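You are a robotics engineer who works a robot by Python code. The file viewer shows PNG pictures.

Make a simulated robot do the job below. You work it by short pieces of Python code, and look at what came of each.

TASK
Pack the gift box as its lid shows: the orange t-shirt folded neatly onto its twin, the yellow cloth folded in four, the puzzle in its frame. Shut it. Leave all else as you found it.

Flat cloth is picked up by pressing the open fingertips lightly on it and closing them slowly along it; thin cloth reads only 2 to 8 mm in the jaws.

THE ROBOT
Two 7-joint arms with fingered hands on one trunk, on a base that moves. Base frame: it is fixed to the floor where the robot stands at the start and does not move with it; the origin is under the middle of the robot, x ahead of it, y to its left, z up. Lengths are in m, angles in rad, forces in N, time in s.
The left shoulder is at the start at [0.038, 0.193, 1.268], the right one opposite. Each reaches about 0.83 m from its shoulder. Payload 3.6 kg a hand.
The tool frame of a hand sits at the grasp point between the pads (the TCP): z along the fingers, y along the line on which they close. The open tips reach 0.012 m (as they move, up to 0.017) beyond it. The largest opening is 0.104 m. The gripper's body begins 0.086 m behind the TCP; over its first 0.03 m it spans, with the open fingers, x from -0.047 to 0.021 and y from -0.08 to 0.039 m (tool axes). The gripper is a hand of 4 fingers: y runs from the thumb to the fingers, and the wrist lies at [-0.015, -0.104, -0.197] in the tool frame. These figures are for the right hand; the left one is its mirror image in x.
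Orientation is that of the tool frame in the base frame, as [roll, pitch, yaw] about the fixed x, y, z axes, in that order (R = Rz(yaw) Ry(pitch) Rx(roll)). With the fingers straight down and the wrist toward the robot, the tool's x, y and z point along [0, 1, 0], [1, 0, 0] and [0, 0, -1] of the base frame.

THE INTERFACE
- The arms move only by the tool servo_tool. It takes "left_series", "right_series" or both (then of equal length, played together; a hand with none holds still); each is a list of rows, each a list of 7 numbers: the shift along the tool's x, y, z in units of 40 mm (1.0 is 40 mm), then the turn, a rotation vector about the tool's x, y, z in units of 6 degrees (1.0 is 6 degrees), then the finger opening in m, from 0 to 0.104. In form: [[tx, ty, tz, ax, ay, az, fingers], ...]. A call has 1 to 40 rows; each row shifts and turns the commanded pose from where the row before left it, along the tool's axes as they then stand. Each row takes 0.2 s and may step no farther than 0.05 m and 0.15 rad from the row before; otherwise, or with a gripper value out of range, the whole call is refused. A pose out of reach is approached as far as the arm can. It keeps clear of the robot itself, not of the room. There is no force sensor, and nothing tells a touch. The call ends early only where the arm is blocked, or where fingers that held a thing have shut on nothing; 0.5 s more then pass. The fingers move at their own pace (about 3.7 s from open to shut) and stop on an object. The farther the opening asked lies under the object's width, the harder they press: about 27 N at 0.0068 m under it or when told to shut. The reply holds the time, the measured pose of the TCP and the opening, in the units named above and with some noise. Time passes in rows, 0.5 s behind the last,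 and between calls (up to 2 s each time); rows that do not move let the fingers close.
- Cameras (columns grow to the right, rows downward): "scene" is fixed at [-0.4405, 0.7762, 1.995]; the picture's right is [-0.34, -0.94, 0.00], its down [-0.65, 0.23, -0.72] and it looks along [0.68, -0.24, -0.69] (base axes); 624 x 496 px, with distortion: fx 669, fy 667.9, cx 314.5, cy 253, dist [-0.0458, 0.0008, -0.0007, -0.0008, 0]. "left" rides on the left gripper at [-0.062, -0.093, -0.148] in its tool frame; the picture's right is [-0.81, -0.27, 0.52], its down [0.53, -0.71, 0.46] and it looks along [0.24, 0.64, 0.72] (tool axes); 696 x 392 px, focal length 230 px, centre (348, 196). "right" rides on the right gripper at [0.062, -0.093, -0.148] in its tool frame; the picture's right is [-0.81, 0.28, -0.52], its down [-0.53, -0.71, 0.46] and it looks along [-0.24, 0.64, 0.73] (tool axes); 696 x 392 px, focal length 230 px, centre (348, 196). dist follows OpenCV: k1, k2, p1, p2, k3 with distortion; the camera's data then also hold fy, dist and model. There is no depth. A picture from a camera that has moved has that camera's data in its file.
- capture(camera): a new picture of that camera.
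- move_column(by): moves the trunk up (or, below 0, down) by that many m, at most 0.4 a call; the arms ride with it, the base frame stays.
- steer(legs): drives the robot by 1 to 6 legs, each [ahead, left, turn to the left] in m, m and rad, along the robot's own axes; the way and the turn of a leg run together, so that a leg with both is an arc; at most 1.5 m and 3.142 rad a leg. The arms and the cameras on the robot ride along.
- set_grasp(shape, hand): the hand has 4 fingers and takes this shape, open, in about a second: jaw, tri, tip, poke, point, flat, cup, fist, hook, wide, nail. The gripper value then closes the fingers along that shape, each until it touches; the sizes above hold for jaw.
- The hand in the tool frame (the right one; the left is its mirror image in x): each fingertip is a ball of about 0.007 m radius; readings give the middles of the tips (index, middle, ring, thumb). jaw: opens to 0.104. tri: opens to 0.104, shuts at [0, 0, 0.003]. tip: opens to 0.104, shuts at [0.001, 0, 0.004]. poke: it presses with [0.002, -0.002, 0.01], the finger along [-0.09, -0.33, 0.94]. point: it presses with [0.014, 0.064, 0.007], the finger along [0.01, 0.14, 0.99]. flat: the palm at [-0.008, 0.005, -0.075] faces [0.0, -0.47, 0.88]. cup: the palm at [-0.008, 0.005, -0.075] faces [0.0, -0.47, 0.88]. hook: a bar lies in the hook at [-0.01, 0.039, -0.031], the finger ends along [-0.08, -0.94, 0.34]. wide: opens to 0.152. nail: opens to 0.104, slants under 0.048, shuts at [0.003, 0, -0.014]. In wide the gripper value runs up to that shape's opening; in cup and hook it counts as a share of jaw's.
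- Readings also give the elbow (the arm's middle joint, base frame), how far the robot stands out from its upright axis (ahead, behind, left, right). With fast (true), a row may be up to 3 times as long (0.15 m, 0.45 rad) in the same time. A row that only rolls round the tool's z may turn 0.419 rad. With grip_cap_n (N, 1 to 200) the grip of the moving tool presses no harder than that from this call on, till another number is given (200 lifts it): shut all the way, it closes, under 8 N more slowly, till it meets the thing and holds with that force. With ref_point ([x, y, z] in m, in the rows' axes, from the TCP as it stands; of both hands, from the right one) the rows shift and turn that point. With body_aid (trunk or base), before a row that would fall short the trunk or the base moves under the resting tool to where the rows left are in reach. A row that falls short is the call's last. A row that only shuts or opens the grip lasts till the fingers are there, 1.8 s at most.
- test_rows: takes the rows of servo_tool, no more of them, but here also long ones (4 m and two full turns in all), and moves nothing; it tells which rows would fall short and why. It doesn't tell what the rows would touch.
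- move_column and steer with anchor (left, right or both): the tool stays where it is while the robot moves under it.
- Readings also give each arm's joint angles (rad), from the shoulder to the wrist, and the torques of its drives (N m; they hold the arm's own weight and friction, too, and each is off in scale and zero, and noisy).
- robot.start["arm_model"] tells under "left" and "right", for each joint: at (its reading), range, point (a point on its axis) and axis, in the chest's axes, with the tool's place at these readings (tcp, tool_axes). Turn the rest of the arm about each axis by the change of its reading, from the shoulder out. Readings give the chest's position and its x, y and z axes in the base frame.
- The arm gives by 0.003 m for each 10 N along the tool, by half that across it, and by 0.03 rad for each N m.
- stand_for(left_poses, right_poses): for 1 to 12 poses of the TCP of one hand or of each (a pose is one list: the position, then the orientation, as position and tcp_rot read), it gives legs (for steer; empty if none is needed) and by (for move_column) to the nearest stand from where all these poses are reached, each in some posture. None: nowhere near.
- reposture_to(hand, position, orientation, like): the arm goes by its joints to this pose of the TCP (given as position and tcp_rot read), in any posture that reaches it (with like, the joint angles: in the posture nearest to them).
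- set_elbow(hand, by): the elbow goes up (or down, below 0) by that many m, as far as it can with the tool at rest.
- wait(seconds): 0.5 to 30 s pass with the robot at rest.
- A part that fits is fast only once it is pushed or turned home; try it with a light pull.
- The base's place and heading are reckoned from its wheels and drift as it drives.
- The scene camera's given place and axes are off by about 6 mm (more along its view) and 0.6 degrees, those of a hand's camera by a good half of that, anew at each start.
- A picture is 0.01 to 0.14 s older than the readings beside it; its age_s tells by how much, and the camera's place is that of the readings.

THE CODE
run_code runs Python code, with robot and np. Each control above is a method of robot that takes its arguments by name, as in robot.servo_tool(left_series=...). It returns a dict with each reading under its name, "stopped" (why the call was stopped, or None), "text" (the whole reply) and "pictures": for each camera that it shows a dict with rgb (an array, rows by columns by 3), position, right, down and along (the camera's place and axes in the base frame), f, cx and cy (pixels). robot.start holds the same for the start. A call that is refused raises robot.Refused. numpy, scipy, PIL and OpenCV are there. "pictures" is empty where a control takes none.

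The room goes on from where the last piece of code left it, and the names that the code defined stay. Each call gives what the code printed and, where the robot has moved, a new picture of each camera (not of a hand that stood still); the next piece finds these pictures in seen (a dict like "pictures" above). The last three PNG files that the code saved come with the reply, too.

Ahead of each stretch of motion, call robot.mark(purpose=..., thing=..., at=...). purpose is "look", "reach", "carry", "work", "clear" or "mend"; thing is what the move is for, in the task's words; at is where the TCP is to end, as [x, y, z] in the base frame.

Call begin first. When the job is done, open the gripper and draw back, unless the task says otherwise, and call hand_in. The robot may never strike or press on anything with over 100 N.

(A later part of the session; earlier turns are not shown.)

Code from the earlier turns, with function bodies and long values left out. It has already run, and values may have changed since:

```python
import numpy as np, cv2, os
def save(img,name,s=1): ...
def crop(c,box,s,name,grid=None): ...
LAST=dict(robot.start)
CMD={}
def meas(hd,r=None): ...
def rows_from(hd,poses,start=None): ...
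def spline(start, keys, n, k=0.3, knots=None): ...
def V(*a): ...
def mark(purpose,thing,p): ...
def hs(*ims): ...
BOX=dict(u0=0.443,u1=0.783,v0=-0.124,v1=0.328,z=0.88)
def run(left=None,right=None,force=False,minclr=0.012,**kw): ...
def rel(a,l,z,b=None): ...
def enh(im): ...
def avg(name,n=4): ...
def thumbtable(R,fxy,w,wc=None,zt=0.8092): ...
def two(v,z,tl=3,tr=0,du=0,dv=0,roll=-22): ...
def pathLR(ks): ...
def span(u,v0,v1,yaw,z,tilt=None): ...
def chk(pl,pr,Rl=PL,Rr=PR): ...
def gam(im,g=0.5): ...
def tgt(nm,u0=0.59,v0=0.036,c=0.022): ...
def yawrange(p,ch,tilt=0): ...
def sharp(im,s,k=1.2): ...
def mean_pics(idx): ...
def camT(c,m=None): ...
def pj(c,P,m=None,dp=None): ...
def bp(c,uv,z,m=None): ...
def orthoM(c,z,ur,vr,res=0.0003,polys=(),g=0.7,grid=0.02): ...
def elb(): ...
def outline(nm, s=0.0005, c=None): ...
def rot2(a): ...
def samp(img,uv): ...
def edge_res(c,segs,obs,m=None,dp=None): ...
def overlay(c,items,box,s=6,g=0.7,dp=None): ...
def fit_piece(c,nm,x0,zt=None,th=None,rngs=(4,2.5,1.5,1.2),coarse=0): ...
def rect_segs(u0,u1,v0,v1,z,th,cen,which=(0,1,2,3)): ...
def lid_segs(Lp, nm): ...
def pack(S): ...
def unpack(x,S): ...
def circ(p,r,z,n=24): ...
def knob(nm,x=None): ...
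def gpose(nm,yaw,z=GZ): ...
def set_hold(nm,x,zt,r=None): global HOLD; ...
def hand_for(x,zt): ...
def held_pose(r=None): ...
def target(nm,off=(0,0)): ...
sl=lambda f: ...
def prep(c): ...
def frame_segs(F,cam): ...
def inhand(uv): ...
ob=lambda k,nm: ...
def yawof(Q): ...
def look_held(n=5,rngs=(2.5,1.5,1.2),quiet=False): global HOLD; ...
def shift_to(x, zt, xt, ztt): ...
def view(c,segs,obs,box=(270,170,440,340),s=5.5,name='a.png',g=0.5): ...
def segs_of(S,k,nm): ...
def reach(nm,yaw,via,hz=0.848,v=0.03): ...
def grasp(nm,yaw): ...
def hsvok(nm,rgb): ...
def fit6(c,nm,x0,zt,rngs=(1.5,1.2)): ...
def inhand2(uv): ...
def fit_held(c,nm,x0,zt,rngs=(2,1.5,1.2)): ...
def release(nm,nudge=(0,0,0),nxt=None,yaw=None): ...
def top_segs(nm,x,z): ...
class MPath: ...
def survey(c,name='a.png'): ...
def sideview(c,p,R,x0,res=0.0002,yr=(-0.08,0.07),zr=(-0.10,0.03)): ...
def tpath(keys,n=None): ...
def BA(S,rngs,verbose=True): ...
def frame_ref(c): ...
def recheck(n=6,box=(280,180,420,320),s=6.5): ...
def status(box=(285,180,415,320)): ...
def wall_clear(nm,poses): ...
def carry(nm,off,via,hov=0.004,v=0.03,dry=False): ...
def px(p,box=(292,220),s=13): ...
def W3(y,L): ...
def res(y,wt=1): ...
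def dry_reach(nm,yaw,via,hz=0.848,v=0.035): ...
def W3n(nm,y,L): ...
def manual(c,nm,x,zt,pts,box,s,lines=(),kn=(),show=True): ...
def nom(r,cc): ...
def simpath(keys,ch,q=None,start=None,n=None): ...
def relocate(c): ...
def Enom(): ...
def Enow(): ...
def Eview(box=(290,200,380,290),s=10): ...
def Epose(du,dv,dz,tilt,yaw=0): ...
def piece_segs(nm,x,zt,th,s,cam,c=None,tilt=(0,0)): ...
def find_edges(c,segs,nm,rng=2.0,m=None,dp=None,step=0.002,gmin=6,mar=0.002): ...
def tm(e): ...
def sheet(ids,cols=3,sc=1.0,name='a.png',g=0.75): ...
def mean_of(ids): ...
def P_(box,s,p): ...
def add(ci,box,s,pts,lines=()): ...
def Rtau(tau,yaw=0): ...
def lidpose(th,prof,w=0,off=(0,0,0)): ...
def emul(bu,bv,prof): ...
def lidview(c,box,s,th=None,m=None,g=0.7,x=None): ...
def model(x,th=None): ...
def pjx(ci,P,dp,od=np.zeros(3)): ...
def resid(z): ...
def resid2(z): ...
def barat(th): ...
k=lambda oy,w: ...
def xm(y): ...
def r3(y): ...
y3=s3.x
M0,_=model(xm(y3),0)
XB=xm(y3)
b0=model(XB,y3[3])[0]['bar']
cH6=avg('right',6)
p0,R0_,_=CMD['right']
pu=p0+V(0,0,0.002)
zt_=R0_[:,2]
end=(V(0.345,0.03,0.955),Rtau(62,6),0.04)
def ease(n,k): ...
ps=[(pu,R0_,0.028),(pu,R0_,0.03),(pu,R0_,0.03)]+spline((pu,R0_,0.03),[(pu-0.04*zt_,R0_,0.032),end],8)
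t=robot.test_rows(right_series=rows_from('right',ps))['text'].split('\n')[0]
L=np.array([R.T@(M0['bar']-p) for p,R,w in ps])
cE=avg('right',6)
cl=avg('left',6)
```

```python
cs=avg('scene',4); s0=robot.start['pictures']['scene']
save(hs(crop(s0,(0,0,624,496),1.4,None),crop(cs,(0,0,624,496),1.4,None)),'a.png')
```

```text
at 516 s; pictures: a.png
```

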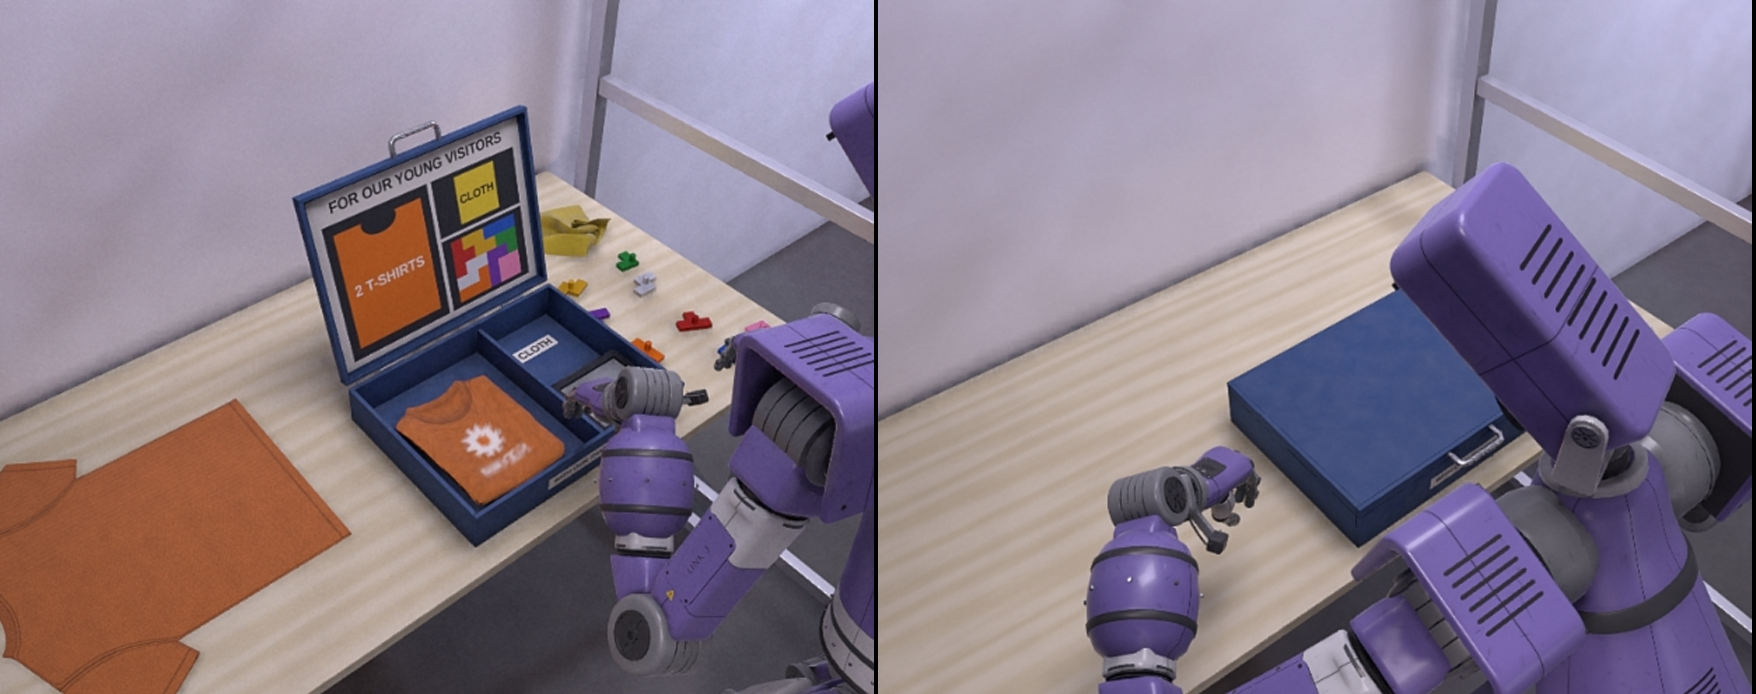

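Request:
hand_in()

```text
Handed in.
```

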